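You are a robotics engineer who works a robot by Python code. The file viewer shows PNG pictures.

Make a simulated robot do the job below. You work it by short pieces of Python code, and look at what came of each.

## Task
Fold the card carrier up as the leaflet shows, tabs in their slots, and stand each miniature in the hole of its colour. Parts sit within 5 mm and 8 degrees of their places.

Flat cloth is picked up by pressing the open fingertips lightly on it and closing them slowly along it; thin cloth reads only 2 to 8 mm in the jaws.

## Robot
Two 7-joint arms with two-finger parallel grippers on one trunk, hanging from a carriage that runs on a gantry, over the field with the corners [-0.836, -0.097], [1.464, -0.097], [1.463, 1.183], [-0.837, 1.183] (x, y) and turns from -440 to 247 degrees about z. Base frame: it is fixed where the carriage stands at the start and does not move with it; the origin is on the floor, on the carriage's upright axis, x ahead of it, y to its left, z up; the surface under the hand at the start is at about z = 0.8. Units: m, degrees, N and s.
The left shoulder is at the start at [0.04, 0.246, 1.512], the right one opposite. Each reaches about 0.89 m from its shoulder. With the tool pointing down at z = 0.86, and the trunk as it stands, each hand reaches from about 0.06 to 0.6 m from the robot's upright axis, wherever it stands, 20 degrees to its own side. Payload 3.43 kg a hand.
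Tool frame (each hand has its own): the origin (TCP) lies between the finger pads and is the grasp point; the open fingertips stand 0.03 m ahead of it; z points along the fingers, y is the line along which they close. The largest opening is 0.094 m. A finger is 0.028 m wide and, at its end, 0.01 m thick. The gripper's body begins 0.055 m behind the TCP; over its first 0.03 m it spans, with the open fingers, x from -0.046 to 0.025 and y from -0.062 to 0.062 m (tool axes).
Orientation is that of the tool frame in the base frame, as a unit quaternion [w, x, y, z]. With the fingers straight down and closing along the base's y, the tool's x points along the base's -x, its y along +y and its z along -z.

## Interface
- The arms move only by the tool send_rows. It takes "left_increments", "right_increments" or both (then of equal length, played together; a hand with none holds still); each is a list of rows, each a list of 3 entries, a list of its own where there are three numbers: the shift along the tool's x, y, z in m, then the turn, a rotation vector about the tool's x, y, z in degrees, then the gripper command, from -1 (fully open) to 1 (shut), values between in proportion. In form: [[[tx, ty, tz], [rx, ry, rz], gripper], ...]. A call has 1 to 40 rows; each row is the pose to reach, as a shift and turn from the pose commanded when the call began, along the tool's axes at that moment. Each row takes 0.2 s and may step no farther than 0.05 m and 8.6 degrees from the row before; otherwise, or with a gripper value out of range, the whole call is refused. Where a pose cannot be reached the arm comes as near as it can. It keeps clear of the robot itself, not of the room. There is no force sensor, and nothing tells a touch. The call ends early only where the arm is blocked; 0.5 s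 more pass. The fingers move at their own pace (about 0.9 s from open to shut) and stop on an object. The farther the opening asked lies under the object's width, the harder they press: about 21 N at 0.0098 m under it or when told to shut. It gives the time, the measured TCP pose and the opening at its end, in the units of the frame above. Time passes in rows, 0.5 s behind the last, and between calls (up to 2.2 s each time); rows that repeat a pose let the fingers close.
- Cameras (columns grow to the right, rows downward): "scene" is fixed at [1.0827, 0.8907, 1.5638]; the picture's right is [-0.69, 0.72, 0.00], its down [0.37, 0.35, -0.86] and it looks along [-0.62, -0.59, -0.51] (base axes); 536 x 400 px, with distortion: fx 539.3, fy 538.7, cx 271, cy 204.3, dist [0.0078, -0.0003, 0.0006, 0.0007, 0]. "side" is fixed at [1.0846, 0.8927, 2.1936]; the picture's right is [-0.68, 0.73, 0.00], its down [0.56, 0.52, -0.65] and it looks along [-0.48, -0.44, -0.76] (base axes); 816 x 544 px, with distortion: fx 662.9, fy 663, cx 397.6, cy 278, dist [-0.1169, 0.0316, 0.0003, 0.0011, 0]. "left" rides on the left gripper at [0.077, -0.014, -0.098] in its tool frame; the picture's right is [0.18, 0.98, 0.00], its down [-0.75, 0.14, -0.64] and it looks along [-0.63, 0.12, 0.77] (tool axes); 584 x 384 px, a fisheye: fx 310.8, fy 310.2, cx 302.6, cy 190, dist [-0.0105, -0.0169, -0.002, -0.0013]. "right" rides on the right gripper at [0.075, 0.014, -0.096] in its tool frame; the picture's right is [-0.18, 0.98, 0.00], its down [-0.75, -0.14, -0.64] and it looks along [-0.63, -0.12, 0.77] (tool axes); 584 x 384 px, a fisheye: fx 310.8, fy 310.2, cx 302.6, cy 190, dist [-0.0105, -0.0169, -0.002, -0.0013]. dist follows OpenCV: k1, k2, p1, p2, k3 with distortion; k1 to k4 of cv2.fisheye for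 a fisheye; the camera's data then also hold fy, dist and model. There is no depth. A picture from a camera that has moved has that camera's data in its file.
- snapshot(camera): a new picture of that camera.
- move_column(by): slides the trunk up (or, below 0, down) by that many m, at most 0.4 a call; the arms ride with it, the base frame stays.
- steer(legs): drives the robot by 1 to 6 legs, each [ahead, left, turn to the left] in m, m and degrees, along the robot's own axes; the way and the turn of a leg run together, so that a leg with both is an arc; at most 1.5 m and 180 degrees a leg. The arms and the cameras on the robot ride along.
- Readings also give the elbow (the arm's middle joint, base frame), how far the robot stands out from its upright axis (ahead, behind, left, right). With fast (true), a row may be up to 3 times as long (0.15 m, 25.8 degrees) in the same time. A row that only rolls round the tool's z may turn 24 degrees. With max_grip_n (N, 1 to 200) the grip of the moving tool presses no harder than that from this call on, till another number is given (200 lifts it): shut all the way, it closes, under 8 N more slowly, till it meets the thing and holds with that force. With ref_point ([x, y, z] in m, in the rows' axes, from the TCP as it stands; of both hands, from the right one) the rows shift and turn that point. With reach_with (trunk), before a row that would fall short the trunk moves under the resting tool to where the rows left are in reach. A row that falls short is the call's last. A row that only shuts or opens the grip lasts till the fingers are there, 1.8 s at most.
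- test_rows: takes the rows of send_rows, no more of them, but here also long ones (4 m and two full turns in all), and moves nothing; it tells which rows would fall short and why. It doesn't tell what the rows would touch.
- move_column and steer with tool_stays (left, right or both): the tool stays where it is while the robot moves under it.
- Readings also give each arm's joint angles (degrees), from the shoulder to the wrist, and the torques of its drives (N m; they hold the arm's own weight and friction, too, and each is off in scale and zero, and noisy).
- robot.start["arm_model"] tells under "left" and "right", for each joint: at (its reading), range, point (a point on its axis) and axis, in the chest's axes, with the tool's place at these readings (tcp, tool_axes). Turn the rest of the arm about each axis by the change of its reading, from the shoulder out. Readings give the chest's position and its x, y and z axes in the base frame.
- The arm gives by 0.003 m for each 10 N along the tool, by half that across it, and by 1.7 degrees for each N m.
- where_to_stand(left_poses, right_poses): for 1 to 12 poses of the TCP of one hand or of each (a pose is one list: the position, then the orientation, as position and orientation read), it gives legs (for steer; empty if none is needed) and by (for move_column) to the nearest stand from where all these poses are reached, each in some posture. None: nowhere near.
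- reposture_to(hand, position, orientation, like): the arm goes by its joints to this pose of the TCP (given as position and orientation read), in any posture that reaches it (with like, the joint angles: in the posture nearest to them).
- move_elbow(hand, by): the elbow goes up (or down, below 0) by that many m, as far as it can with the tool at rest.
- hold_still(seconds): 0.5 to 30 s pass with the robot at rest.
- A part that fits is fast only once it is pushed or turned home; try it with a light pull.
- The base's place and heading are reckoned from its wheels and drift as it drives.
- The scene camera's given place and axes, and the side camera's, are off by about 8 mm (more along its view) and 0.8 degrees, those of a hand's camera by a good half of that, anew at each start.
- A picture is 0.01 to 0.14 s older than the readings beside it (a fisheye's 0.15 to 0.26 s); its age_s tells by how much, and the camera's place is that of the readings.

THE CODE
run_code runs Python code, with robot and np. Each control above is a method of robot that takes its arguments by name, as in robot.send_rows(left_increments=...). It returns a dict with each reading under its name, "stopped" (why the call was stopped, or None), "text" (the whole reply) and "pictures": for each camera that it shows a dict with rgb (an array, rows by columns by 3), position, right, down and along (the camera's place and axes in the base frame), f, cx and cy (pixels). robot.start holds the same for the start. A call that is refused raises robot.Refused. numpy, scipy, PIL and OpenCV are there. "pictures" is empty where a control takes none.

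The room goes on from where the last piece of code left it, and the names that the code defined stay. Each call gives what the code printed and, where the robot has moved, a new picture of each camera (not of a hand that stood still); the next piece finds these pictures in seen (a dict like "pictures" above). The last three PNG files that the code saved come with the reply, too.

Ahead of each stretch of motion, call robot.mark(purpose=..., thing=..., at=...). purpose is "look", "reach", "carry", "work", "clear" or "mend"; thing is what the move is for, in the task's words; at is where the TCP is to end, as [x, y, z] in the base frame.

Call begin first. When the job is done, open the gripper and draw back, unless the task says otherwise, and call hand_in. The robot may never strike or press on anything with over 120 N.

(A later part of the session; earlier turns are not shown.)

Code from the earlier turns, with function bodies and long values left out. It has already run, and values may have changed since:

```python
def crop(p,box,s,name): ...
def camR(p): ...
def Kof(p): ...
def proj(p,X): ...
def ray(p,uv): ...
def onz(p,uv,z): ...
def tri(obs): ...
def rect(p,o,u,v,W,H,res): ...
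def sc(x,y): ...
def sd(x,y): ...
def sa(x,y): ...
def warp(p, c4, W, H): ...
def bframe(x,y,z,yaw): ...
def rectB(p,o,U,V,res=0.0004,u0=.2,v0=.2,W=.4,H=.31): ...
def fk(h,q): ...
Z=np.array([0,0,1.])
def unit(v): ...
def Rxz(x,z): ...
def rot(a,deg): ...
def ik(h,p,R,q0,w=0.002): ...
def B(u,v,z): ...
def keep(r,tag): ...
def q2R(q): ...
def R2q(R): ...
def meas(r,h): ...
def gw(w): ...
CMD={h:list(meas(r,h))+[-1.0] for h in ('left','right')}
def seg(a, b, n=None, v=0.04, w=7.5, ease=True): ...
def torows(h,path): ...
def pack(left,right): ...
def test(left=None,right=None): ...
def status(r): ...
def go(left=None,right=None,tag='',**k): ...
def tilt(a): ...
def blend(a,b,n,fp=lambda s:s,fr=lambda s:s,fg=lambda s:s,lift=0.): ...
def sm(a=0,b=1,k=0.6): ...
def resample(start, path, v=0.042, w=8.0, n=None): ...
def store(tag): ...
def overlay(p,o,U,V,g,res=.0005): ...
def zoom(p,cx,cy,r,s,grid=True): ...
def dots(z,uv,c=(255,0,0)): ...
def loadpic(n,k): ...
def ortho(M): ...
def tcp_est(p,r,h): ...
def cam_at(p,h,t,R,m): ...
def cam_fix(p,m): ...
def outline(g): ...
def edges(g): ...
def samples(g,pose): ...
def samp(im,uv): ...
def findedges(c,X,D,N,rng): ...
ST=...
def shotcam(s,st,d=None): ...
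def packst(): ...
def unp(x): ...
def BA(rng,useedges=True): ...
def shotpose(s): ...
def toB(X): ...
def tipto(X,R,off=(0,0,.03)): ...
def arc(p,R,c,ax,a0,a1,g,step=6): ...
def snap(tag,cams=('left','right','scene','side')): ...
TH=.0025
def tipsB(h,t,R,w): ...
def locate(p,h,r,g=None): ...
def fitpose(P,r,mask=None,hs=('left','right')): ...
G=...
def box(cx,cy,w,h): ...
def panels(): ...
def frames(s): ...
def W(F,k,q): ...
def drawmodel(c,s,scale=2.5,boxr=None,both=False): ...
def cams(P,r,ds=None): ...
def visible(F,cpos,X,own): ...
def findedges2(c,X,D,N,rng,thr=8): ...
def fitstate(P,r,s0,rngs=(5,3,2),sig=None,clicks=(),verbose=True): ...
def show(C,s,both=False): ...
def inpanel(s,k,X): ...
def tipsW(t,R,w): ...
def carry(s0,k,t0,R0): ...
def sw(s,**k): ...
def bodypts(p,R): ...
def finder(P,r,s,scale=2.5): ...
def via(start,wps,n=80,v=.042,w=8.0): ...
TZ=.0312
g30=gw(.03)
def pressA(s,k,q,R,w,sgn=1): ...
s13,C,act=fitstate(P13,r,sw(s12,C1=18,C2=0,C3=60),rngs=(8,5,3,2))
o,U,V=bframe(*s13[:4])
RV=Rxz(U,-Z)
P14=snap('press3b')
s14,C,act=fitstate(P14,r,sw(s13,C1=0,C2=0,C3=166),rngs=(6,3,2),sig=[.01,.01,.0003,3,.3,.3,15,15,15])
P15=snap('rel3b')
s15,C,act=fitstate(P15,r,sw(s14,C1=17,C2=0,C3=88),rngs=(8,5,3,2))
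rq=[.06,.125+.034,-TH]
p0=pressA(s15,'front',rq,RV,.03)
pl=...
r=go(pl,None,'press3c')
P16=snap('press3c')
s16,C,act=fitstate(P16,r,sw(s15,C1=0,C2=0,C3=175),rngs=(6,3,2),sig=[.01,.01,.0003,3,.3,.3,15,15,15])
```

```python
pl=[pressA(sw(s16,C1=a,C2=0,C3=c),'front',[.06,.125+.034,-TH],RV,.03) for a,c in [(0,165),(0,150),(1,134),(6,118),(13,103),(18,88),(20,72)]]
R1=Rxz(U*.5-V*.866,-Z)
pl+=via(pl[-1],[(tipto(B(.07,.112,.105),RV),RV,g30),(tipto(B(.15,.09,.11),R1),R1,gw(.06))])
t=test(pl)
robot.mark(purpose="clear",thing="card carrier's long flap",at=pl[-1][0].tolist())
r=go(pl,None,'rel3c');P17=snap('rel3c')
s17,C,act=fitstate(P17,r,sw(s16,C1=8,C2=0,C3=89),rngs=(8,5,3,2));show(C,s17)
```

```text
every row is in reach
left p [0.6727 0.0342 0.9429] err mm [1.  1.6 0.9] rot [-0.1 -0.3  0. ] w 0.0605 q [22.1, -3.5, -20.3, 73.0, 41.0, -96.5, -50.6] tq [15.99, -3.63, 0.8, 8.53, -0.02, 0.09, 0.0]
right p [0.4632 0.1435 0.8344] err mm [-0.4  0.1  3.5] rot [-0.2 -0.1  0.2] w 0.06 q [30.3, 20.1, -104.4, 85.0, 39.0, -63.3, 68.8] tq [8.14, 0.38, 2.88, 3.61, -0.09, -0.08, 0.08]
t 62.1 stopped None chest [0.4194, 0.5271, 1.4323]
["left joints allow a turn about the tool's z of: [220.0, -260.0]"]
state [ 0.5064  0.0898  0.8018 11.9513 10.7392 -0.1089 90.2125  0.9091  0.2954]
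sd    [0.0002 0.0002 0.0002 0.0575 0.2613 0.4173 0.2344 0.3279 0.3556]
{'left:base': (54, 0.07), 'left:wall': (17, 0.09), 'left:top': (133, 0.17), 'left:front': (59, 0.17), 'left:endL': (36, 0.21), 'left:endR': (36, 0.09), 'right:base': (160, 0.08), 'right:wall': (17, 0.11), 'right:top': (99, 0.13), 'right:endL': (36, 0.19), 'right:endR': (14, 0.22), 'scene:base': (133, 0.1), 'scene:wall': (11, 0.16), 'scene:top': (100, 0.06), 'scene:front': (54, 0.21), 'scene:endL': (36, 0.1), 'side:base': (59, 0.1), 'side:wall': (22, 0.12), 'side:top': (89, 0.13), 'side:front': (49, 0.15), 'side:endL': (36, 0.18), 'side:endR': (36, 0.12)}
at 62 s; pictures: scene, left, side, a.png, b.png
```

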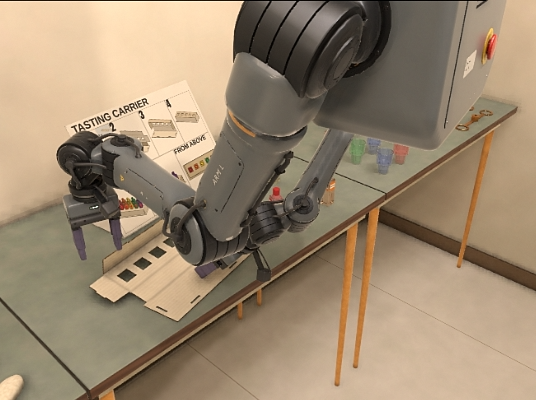

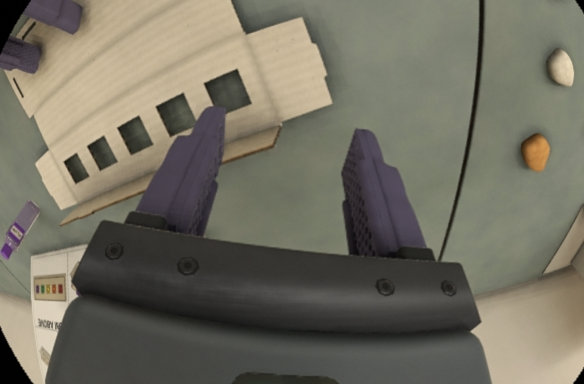

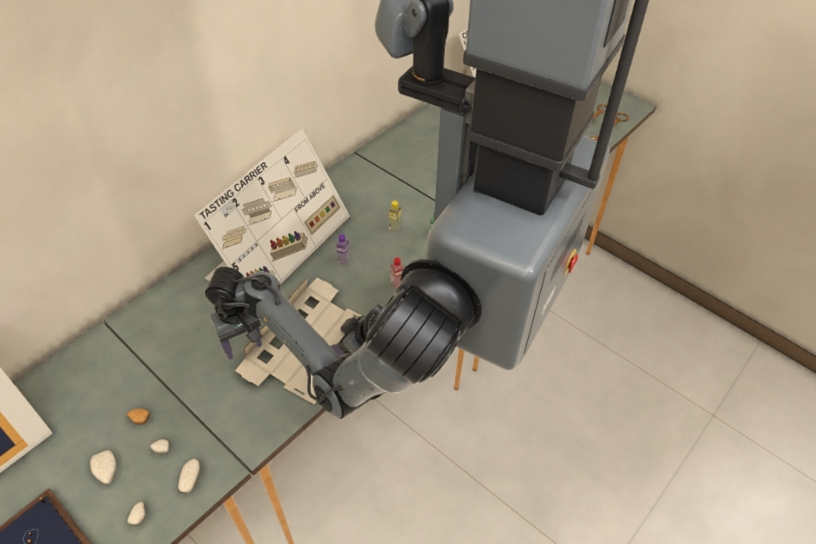

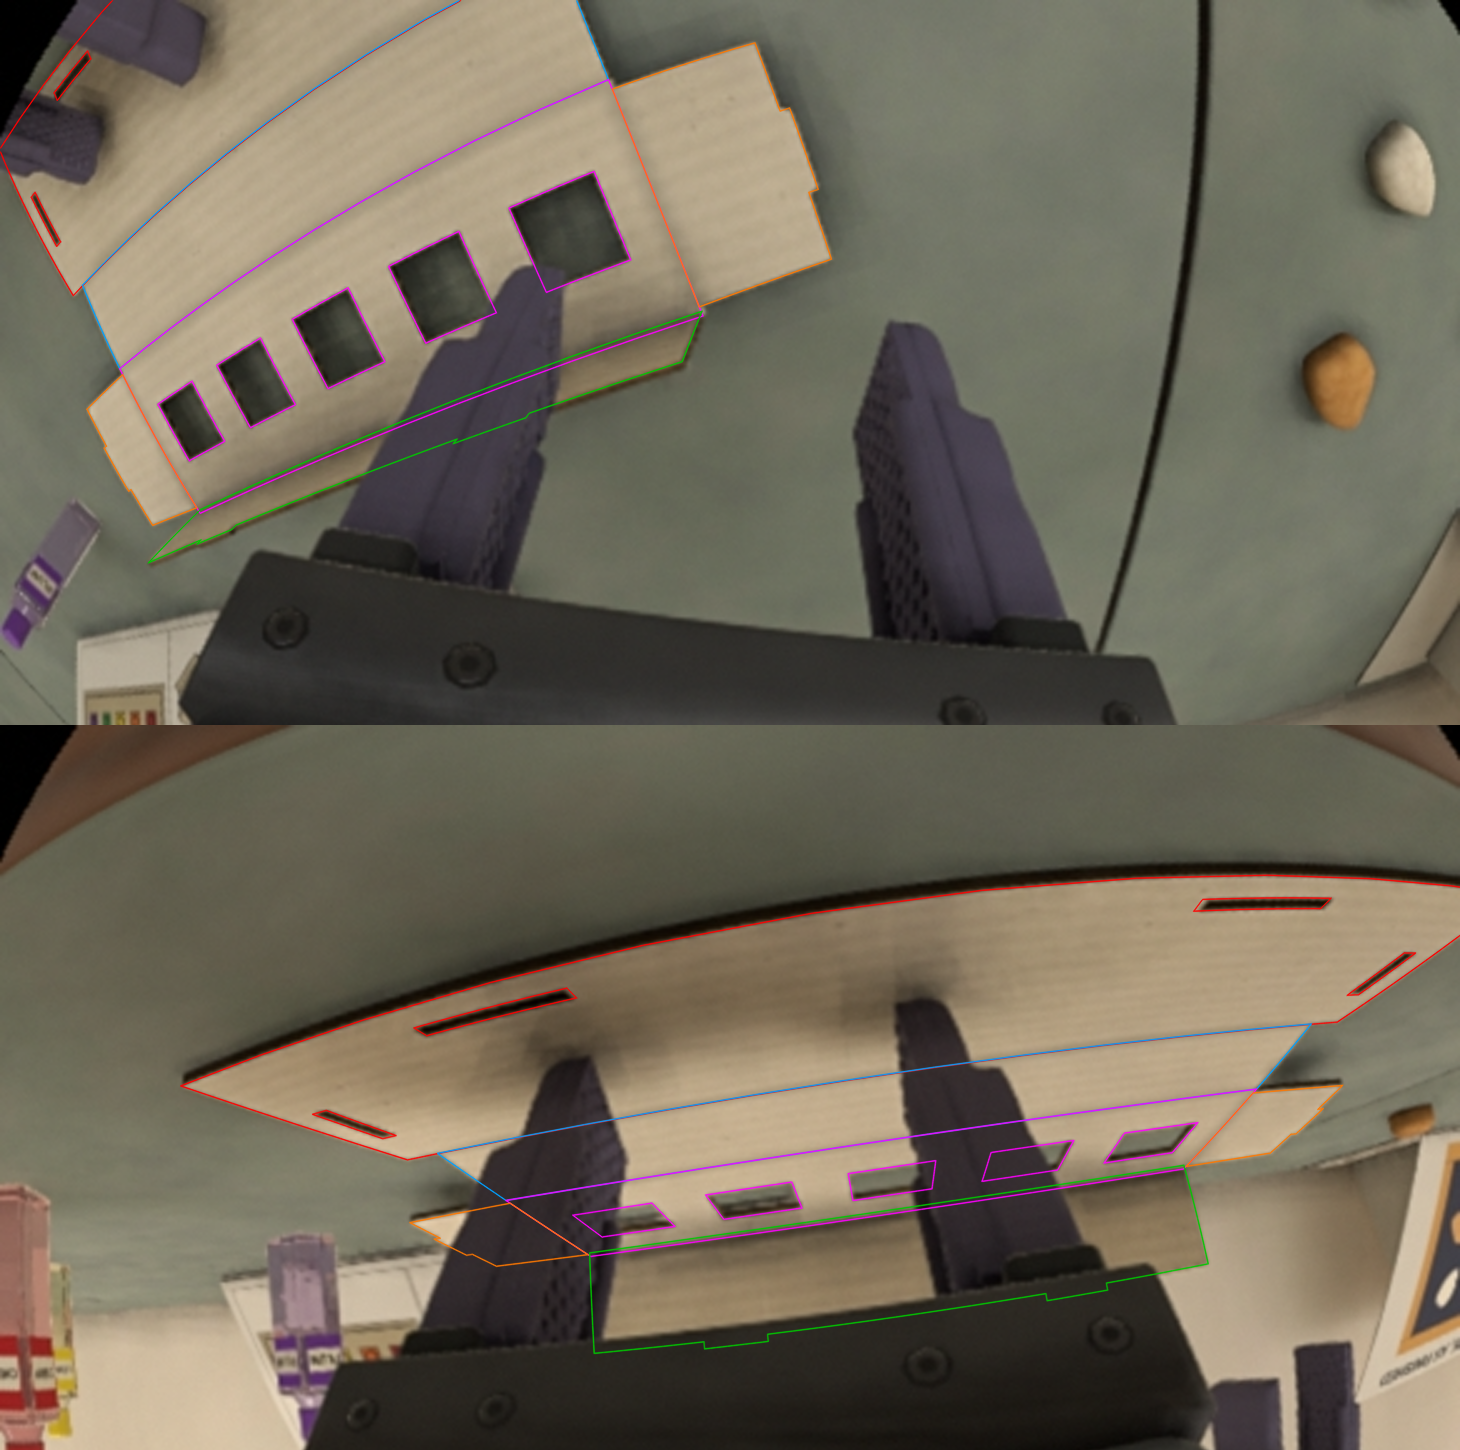

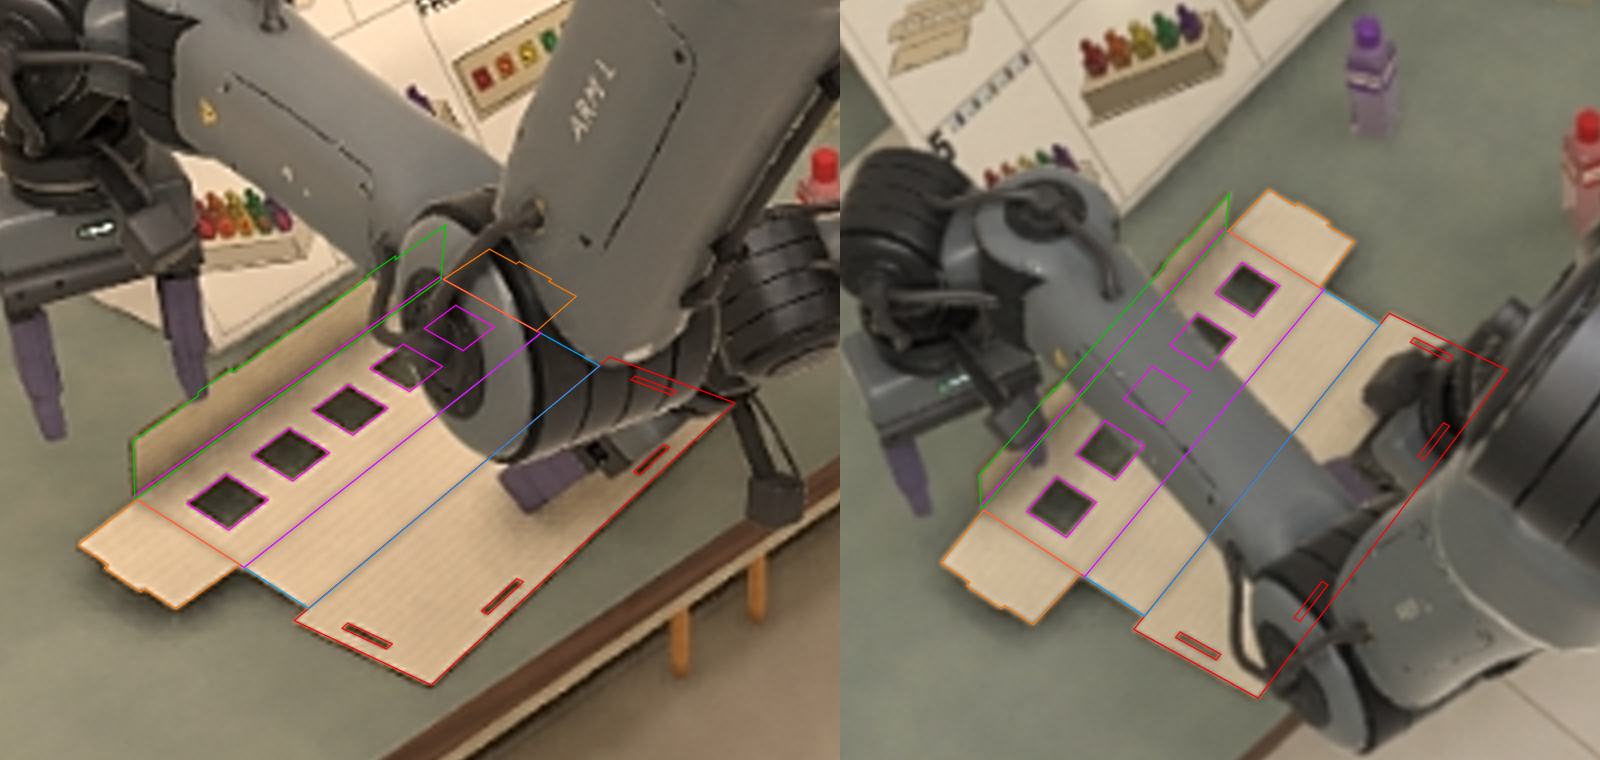

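```python
ST['pose']=s17[:4].copy();o,U,V=bframe(*s17[:4])
def flapR(s,k):
    M=frames(s)[k][0];sg=1 if k=='endL' else -1
    return Rxz(-M[:,1],-sg*M[:,0])
VF=.093
def pinchpose(s,k,rad,g,vv=VF):
    sg=1 if k=='endL' else -1;R=flapR(s,k);X=W(frames(s),k,[sg*(G['L']/2+rad),vv,-TH/2])[0];return (X-R[:,2]*TZ,R,g)
def fingerpts(p,R,w):
    out=[]
    for sg in(-1,1):
        for x in(-.014,.014):
            for y,z in[(0,TZ),(.01,TZ),(.018,.008),(.02,-.05)]: out.append(p+R@np.array([x,sg*(w/2+y),z]))
    return np.array(out)
Re=flapR(sw(s17,CL=32),'endL');Ft=frames(s17)
def Atip(x,w_,R=Re,k='top',sg=1,vv=VF,F=None): return (W(F or Ft,k,[sg*(G['L']/2+x),vv,w_])[0]-R@np.array([0,sg*.015,TZ]),R,g30)
pre=Atip(.060,-TH-.0025)
for q in(pre,Atip(.041,-TH-.003),pinchpose(sw(s17,CL=32),'endL',.028,g30)):
    print(np.round(toB(fingerpts(q[0],q[1],.03))[:,2].min()*1000,1),np.round(toB(bodypts(q[0],q[1]))[:,2].min()*1000,1))
Rm=flapR(sw(s17,CL=55),'endL')
pl=via(CMD['left'],[(pre[0]+Z*.035+U*.0,Rm,g30),(pre[0]+Z*.006+U*.004,Re,g30)])+[pre]
fold=[pinchpose(sw(s17,CL=a,C1=10.7*(113-a)/81),'endL',.028,1.) for a in np.linspace(32,113,14)]
print(len(pl),np.round([toB(fingerpts(p,R,.03))[:,2].min()*1000 for p,R,g in pl]),np.round([toB(bodypts(p,R))[:,2].min()*1000 for p,R,g in pl]))
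t=test(pl+fold)
```

```text
1.4 13.4
0.9 12.9
7.2 19.2
11 [102.  88.  74.  62.  50.  39.  29.  19.  11.   7.   1.] [186. 167. 147. 128. 109.  89.  69.  49.  29.  19.  13.]
every row is in reach
at 62 s; pictures: scene, side
```

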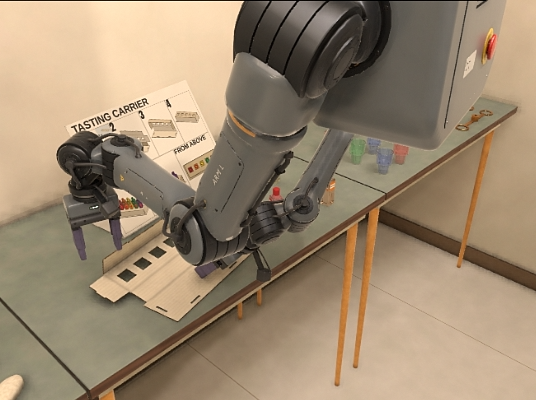

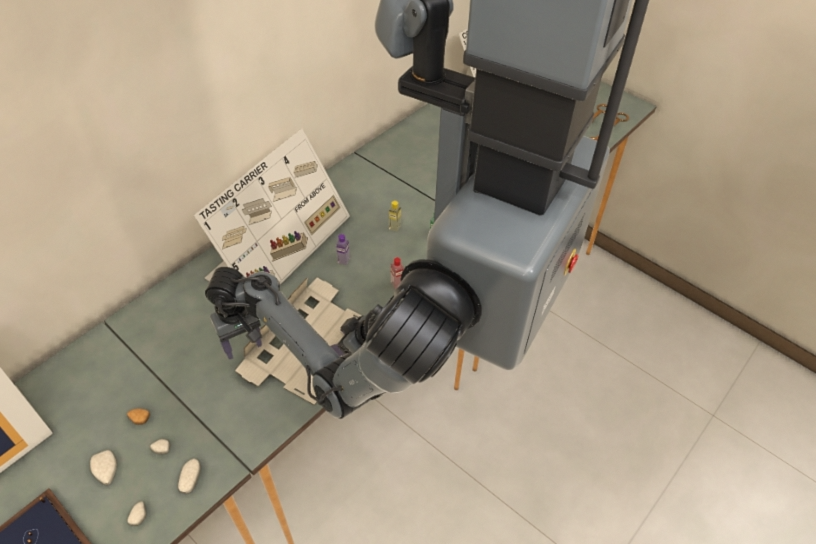

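```python
robot.mark(purpose="reach",thing="card carrier's left end flap",at=pre[0].tolist())
r=go(pl,None,'preL');P18=snap('preL')
s18,C,act=fitstate(P18,r,s17,rngs=(4,3,2));show(C,s18)
print(inpanel(s18,'top',tipsW(*act['left'],r['left_width']))*1000,(act['left'][0]-CMD['left'][0])*1000)
```

```text
left p [0.7277 0.0495 0.8423] err mm [-0.1  1.5 -0.6] rot [ 0.1 -0.2  0.3] w 0.0305 q [36.9, 2.2, 69.0, 19.0, -34.6, -80.7, -23.3] tq [16.74, 2.48, -1.57, 3.09, -1.17, -0.12, 0.05]
right p [0.4632 0.1434 0.8344] err mm [-0.4 -0.   3.5] rot [-0.2 -0.1  0.2] w 0.0601 q [31.1, 20.2, -105.2, 85.2, 38.3, -63.7, 70.1] tq [8.86, 0.22, 2.56, 3.93, 0.18, -0.1, -0.1]
t 66.1 stopped None chest [0.4193, 0.5272, 1.4318]
["left joints allow a turn about the tool's z of: [150.0, -260.0]"]
state [ 0.5061  0.0892  0.8016 11.8781 10.5571 -0.3266 91.4739  1.2559  0.2919]
sd    [0.0002 0.0002 0.0002 0.0606 0.28   0.3934 0.3351 0.2565 0.363 ]
{'left:wall': (2, 0.66), 'left:top': (140, 0.17), 'left:front': (48, 0.41), 'left:endL': (35, 0.14), 'left:endR': (15, 0.04), 'right:base': (160, 0.1), 'right:wall': (17, 0.12), 'right:top': (100, 0.15), 'right:endL': (29, 0.15), 'right:endR': (14, 0.26), 'scene:base': (131, 0.04), 'scene:wall': (21, 0.14), 'scene:top': (101, 0.08), 'scene:endL': (22, 0.19), 'scene:endR': (36, 0.14), 'side:base': (18, 0.07), 'side:wall': (11, 0.04), 'side:top': (140, 0.11), 'side:front': (78, 0.18), 'side:endL': (24, 0.38), 'side:endR': (36, 0.12)}
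[[175.9708  79.0134  24.4862]
 [192.1863  79.0717  -1.346 ]
 [176.1657 105.812   24.6691]
 [192.3813 105.8704  -1.1631]] [1.0233 0.6551 2.4368]
at 66 s; pictures: scene, left, side, a.png, b.png
```

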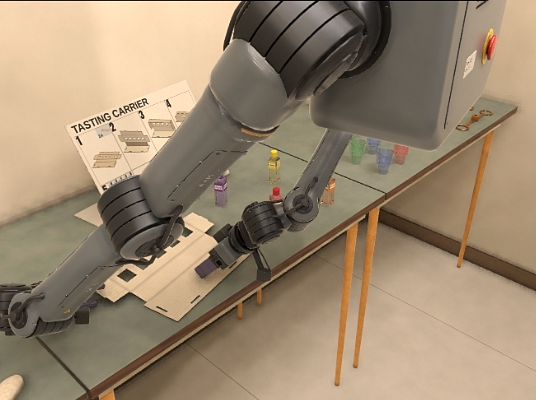

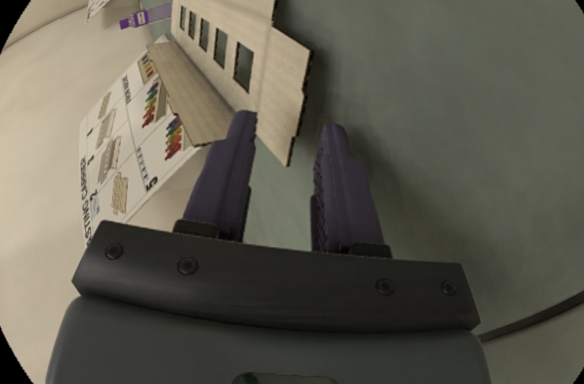

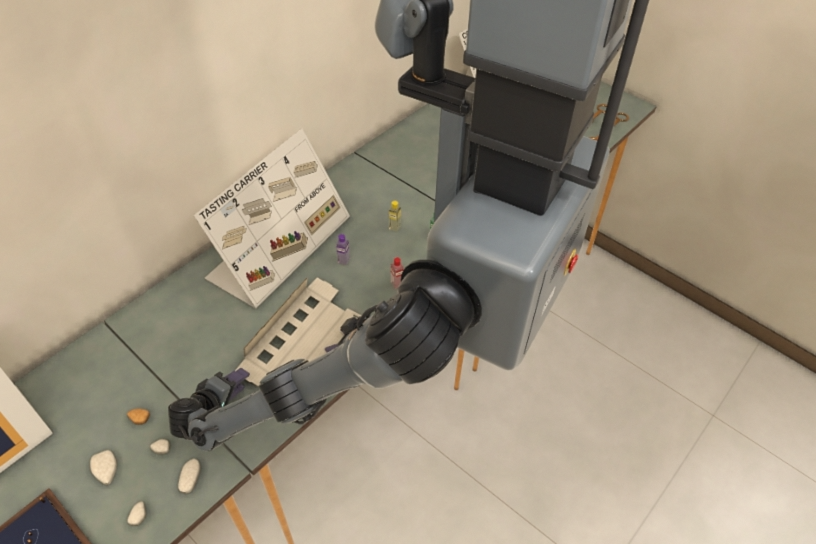

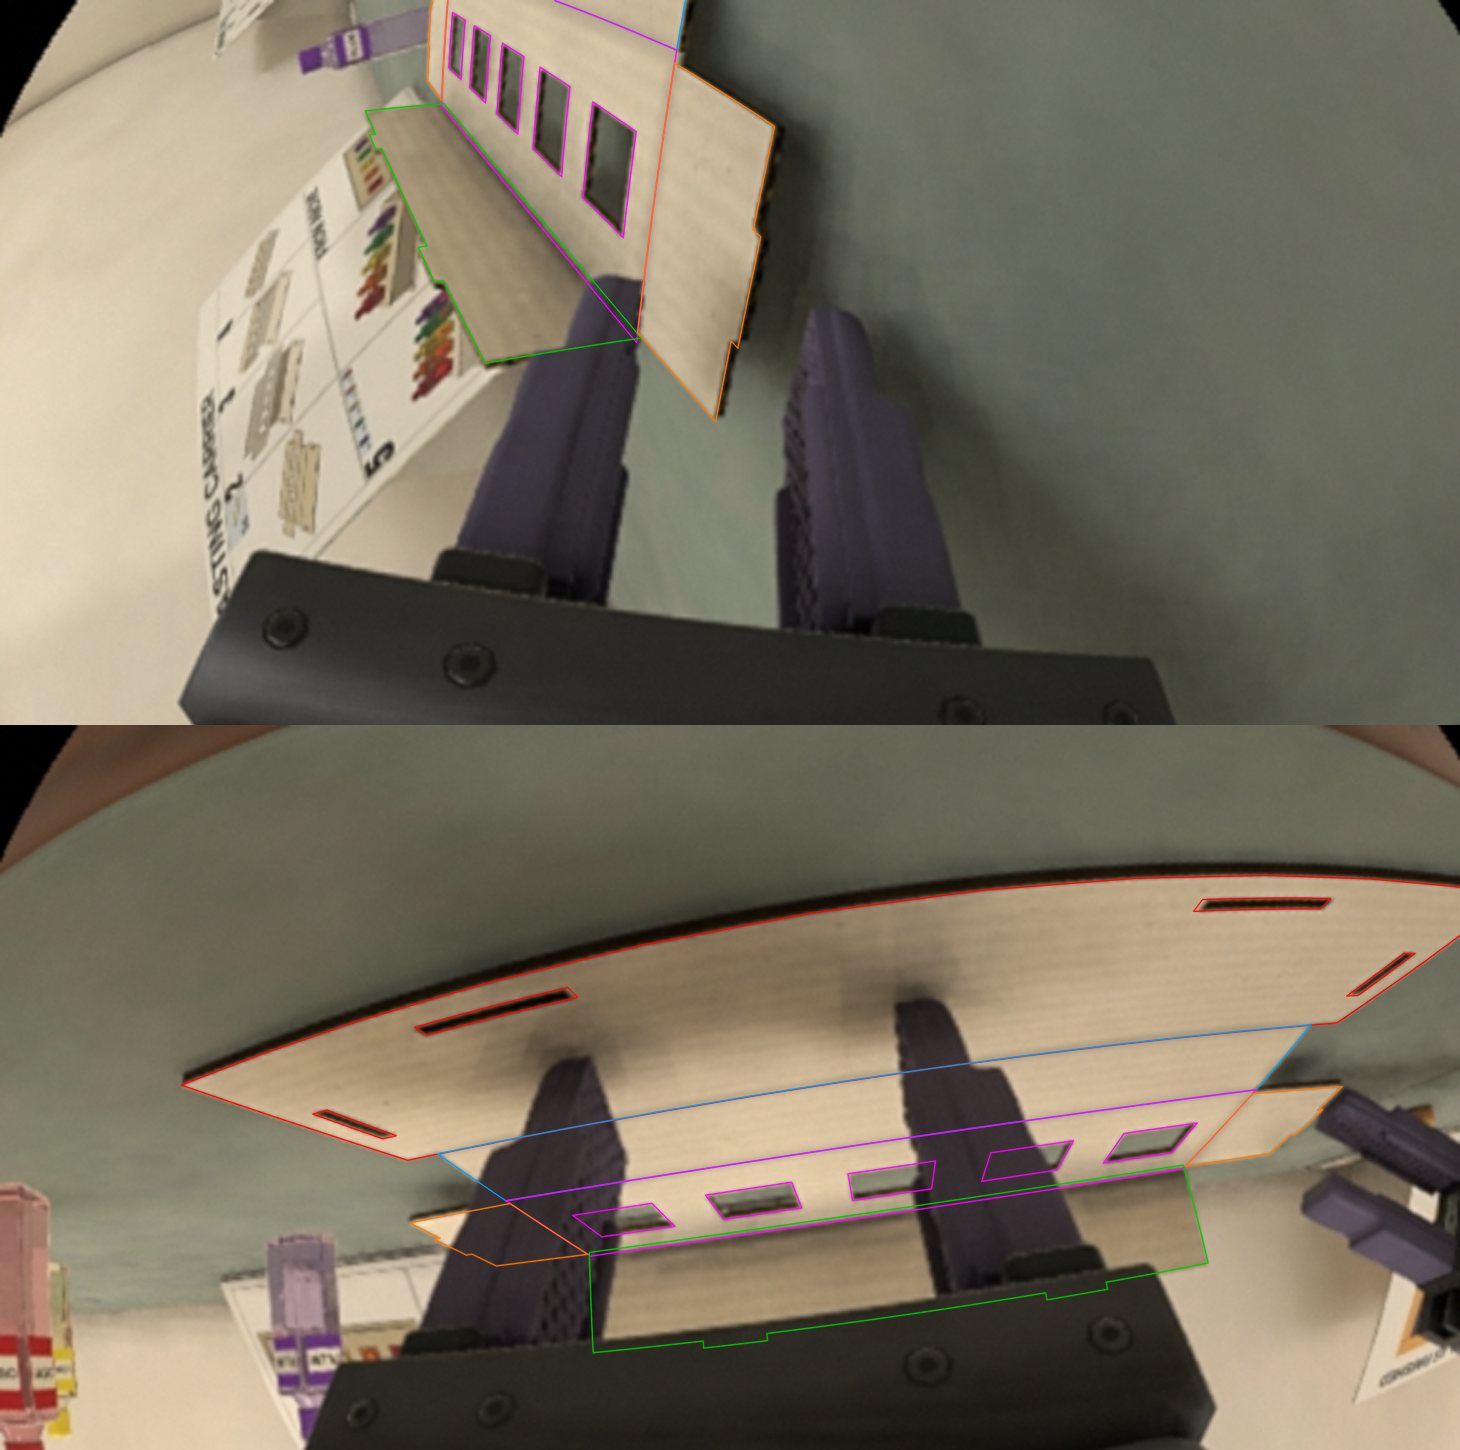

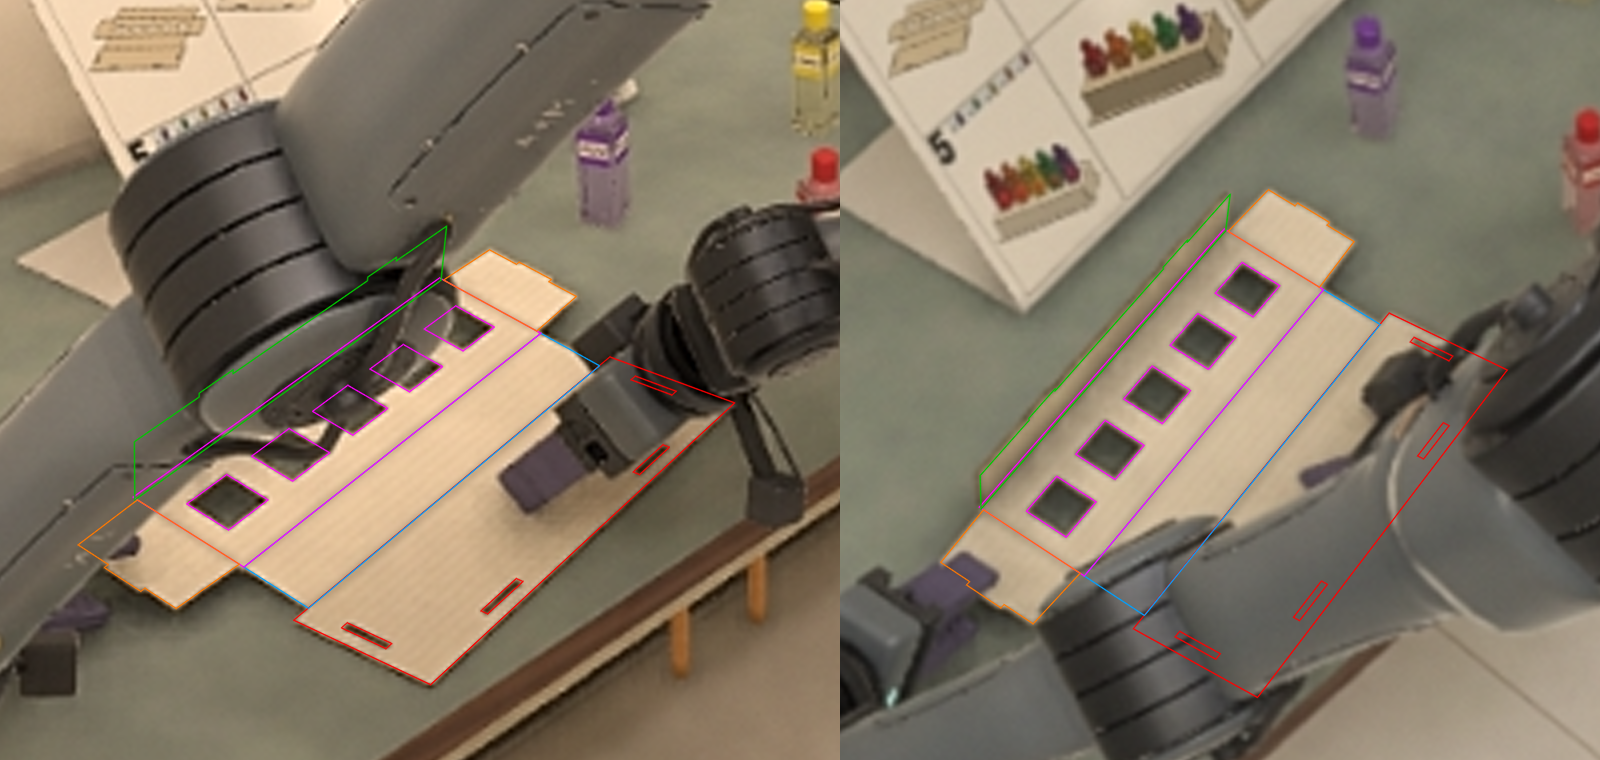

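```python
CMD['left'][0]=act['left'][0].copy()
Ft=frames(s18);Re=flapR(sw(s18,CL=32),'endL')
pp=pinchpose(sw(s18,CL=32),'endL',.028,g30)
pl=[Atip(.056,-TH-.0025,Re),Atip(.048,-TH-.0028,Re),Atip(.041,-TH-.0022,Re),Atip(.036,-.002,Re),pp,(pp[0],pp[1],1.)]
robot.mark(purpose="reach",thing="card carrier's left end flap",at=pp[0].tolist())
r=go(pl,None,'pinchL');P19=snap('pinchL')
s19,C,act=fitstate(P19,r,sw(s18,CL=32),rngs=(6,3,2));show(C,s19)
print(inpanel(s19,'endL',tipsW(*act['left'],r['left_width']))*1000,(act['left'][0]-CMD['left'][0])*1000)
```

```text
left p [0.6991 0.0417 0.8456] err mm [-0.5 -0.4 -2.4] rot [-0.1  0.1 -0.3] w 0.0024 q [36.5, -0.9, 67.4, 21.1, -37.1, -79.9, -19.6] tq [17.03, 3.62, -1.33, 3.23, -0.89, -0.15, -0.01]
right p [0.4633 0.1433 0.8345] err mm [-0.3 -0.1  3.6] rot [-0.2 -0.1  0.2] w 0.0601 q [31.1, 20.2, -105.2, 85.2, 38.2, -63.7, 70.1] tq [8.72, 1.09, 2.74, 3.87, 0.09, -0.09, 0.02]
t 68.4 stopped None chest [0.4193, 0.527, 1.4317]
["left joints allow a turn about the tool's z of: [150.0, -260.0]"]
state [ 0.5066  0.0893  0.8017 11.9042  8.9405  1.1101 90.7461 30.8626  0.2538]
sd    [0.0002 0.0002 0.0002 0.064  0.2801 0.4083 0.3321 0.5675 0.353 ]
{'left:wall': (4, 0.77), 'left:top': (139, 0.17), 'left:front': (50, 0.26), 'left:endR': (17, 0.11), 'right:base': (160, 0.09), 'right:wall': (17, 0.1), 'right:top': (99, 0.12), 'right:endL': (15, 0.29), 'right:endR': (15, 0.3), 'scene:base': (133, 0.06), 'scene:wall': (22, 0.12), 'scene:top': (88, 0.06), 'scene:endL': (16, 0.13), 'scene:endR': (28, 0.08), 'side:base': (18, 0.15), 'side:wall': (11, 0.07), 'side:top': (140, 0.11), 'side:front': (78, 0.09), 'side:endL': (24, 0.16), 'side:endR': (36, 0.08)}
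[[156.4178  78.7024   0.3894]
 [156.4607  78.7152  -2.0102]
 [156.377  105.502    0.5322]
 [156.4198 105.5148  -1.8674]] [-1.3625  0.088  -2.641 ]
at 68 s; pictures: scene, left, side, a.png, b.png
```

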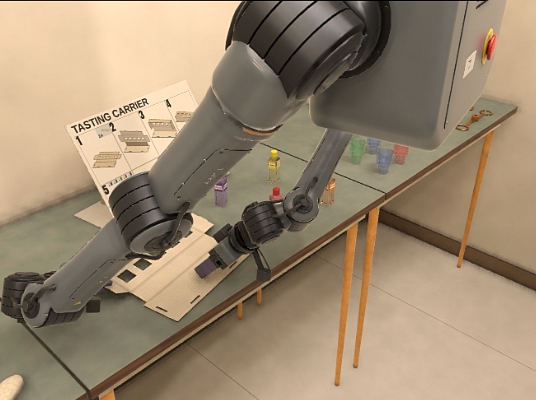

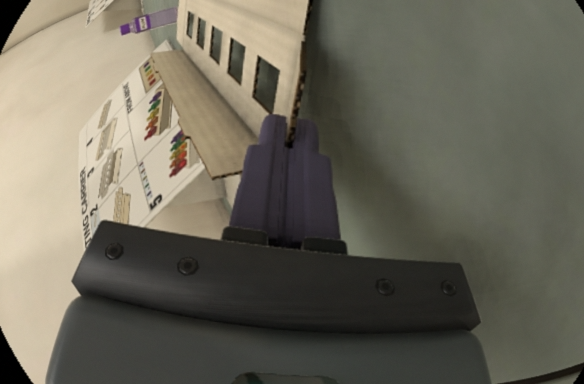

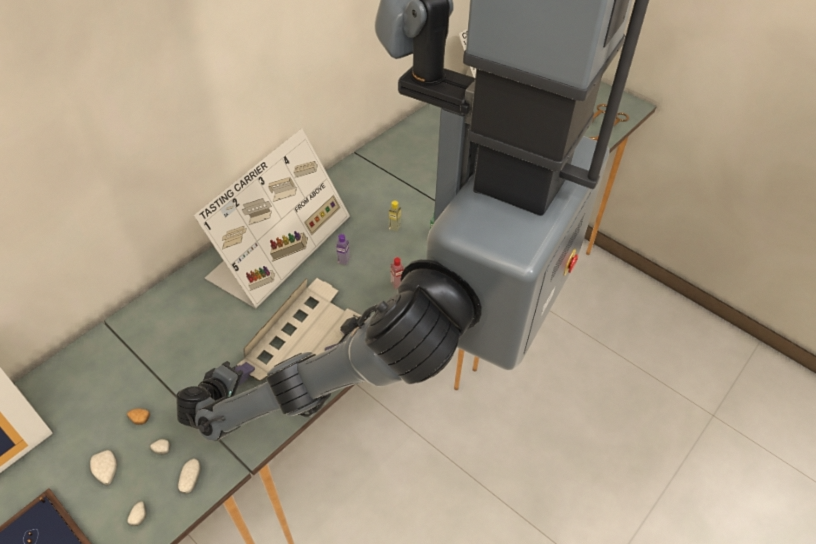

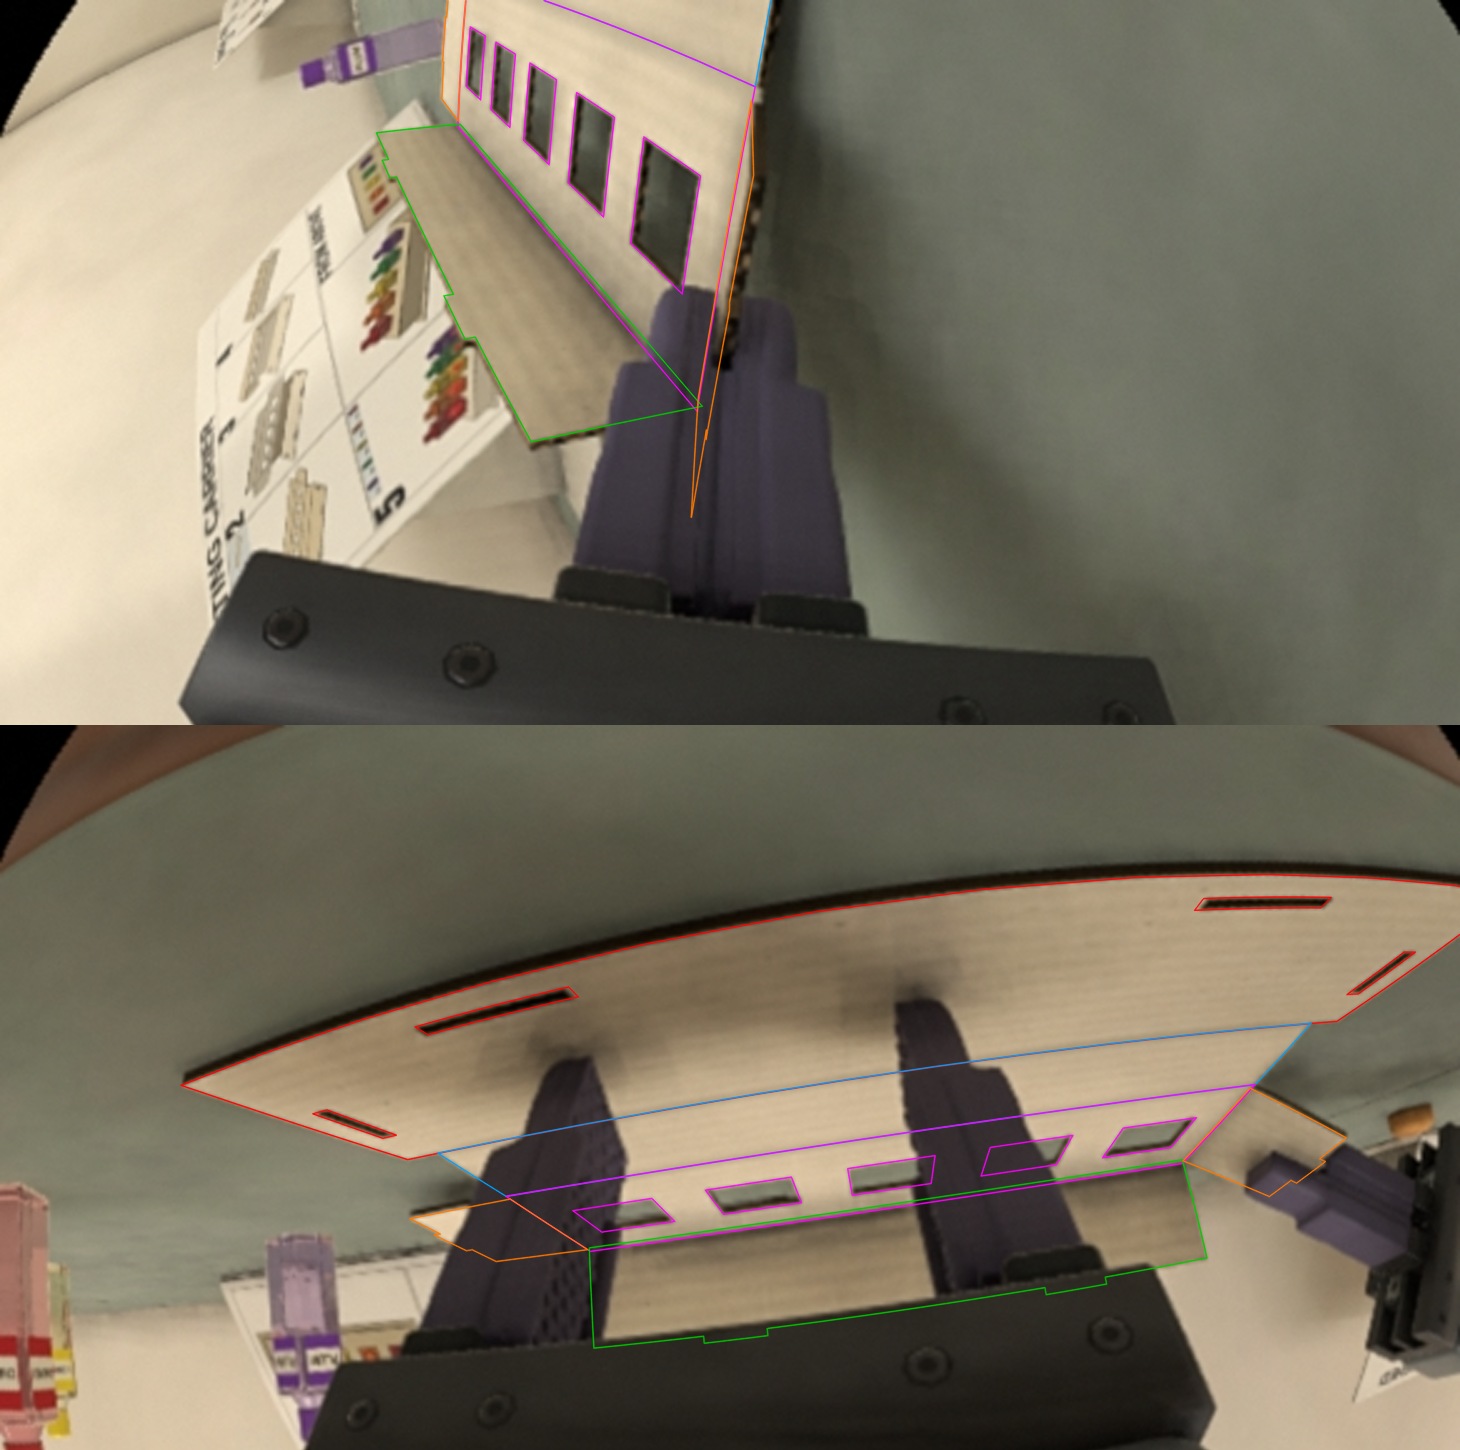

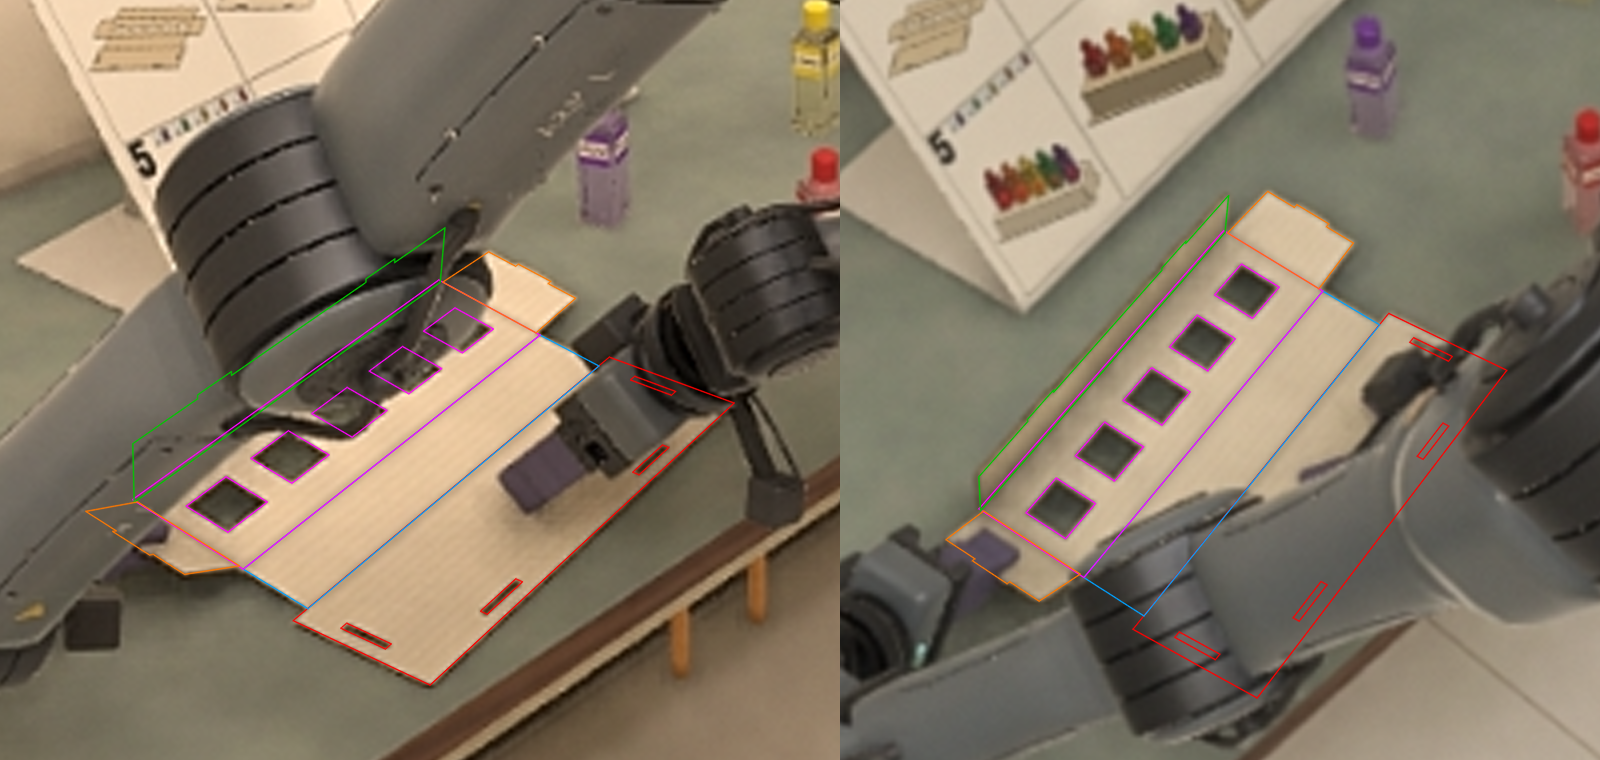

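```python
CMD['left'][0]=CMD['left'][0]+np.array([-.0008,0,-.0018])
hl=carry(s19,'endL',act['left'][0],CMD['left'][1])
sts=[]
for t_ in np.linspace(0,1,14)[1:]:
    e=sm(k=.3)(t_);sts.append(sw(s19,C1=s19[4]+(.8-s19[4])*e,C2=s19[5]*(1-e),CL=s19[7]+(114-s19[7])*e))
pl=[hl(s) for s in sts];pl+=[(pl[-1][0],pl[-1][1],g30)]
sf=sw(s19,C1=0,C2=0)
def Rin(tt,sg=1): return Rxz(-V,-Z*np.cos(np.radians(tt))+sg*U*np.sin(np.radians(tt)))
rq=[G['L']/2+.032,.090,-TH]
pl+=[pressA(sw(sf,CL=a),'endL',rq,Rin(tt),.03) for a,tt in [(104,20),(119,15),(133,9),(146,4),(158,0),(167,-2),(172,-3),(173.5,-3)]]
t=test(pl)
if 'short' not in t['text']:
    robot.mark(purpose="work",thing="card carrier: fold and crease the left end flap",at=pl[-1][0].tolist())
    r=go(pl,None,'pressL');P20=snap('pressL')
    s20,C,act=fitstate(P20,r,sw(sf,CL=171),rngs=(6,3,2),sig=[.01,.01,.0003,3,.3,.3,15,15,15]);show(C,s20)
    print(inpanel(s20,'endL',tipsW(*act['left'],r['left_width']))*1000,(act['left'][0]-CMD['left'][0])*1000)
    print(toB(tipsW(*act['left'],r['left_width']))*1000)
```

```text
every row is in reach
left p [0.6072 0.0183 0.8386] err mm [-0.6 -0.4  1.4] rot [ 0.2 -0.4 -0.1] w 0.0307 q [25.2, -7.2, -14.5, 50.5, -9.7, -75.8, 25.6] tq [15.3, -5.14, -0.38, 7.09, -0.12, 0.23, 0.02]
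right p [0.4626 0.1433 0.8352] err mm [-1.  -0.1  4.3] rot [-0.4 -0.1 -0.1] w 0.0597 q [31.1, 20.1, -105.2, 85.1, 38.4, -63.9, 70.2] tq [8.53, 0.13, 2.29, 4.59, -0.08, 0.34, -0.19]
t 73.6 stopped None chest [0.4194, 0.527, 1.4318]
["left joints allow a turn about the tool's z of: [330.0, -60.0]"]
state [  0.5062   0.0886   0.8017  11.7409  -0.1818   0.0064  89.7229 170.6675   0.0209]
sd    [0.0002 0.0002 0.0002 0.0645 0.1593 0.2194 0.2081 0.2599 0.4031]
{'left:wall': (9, 0.07), 'left:top': (103, 0.08), 'left:front': (40, 0.1), 'left:endL': (29, 0.14), 'left:endR': (3, 0.02), 'right:base': (159, 0.1), 'right:wall': (18, 0.11), 'right:top': (80, 0.21), 'right:front': (4, 1.62), 'right:endL': (23, 0.11), 'right:endR': (17, 0.35), 'scene:base': (136, 0.06), 'scene:wall': (12, 0.11), 'scene:top': (80, 0.07), 'scene:front': (24, 0.63), 'scene:endL': (26, 0.26), 'side:base': (67, 0.06), 'side:wall': (22, 0.08), 'side:top': (54, 0.07), 'side:front': (40, 0.19), 'side:endL': (23, 0.29), 'side:endR': (36, 0.04)}
[[191.7851  75.3726  -0.9414]
 [161.2968  75.2889  -4.5399]
 [191.7193 102.1724  -1.0078]
 [161.2311 102.0887  -4.6064]] [-0.6287  0.2464  2.0614]
[[ 67.2406  76.7347   8.2038]
 [ 97.909   76.7594   6.8109]
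 [ 67.2179 103.5347   8.1766]
 [ 97.8863 103.5593   6.7838]]
at 74 s; pictures: scene, left, side, a.png, b.png
```

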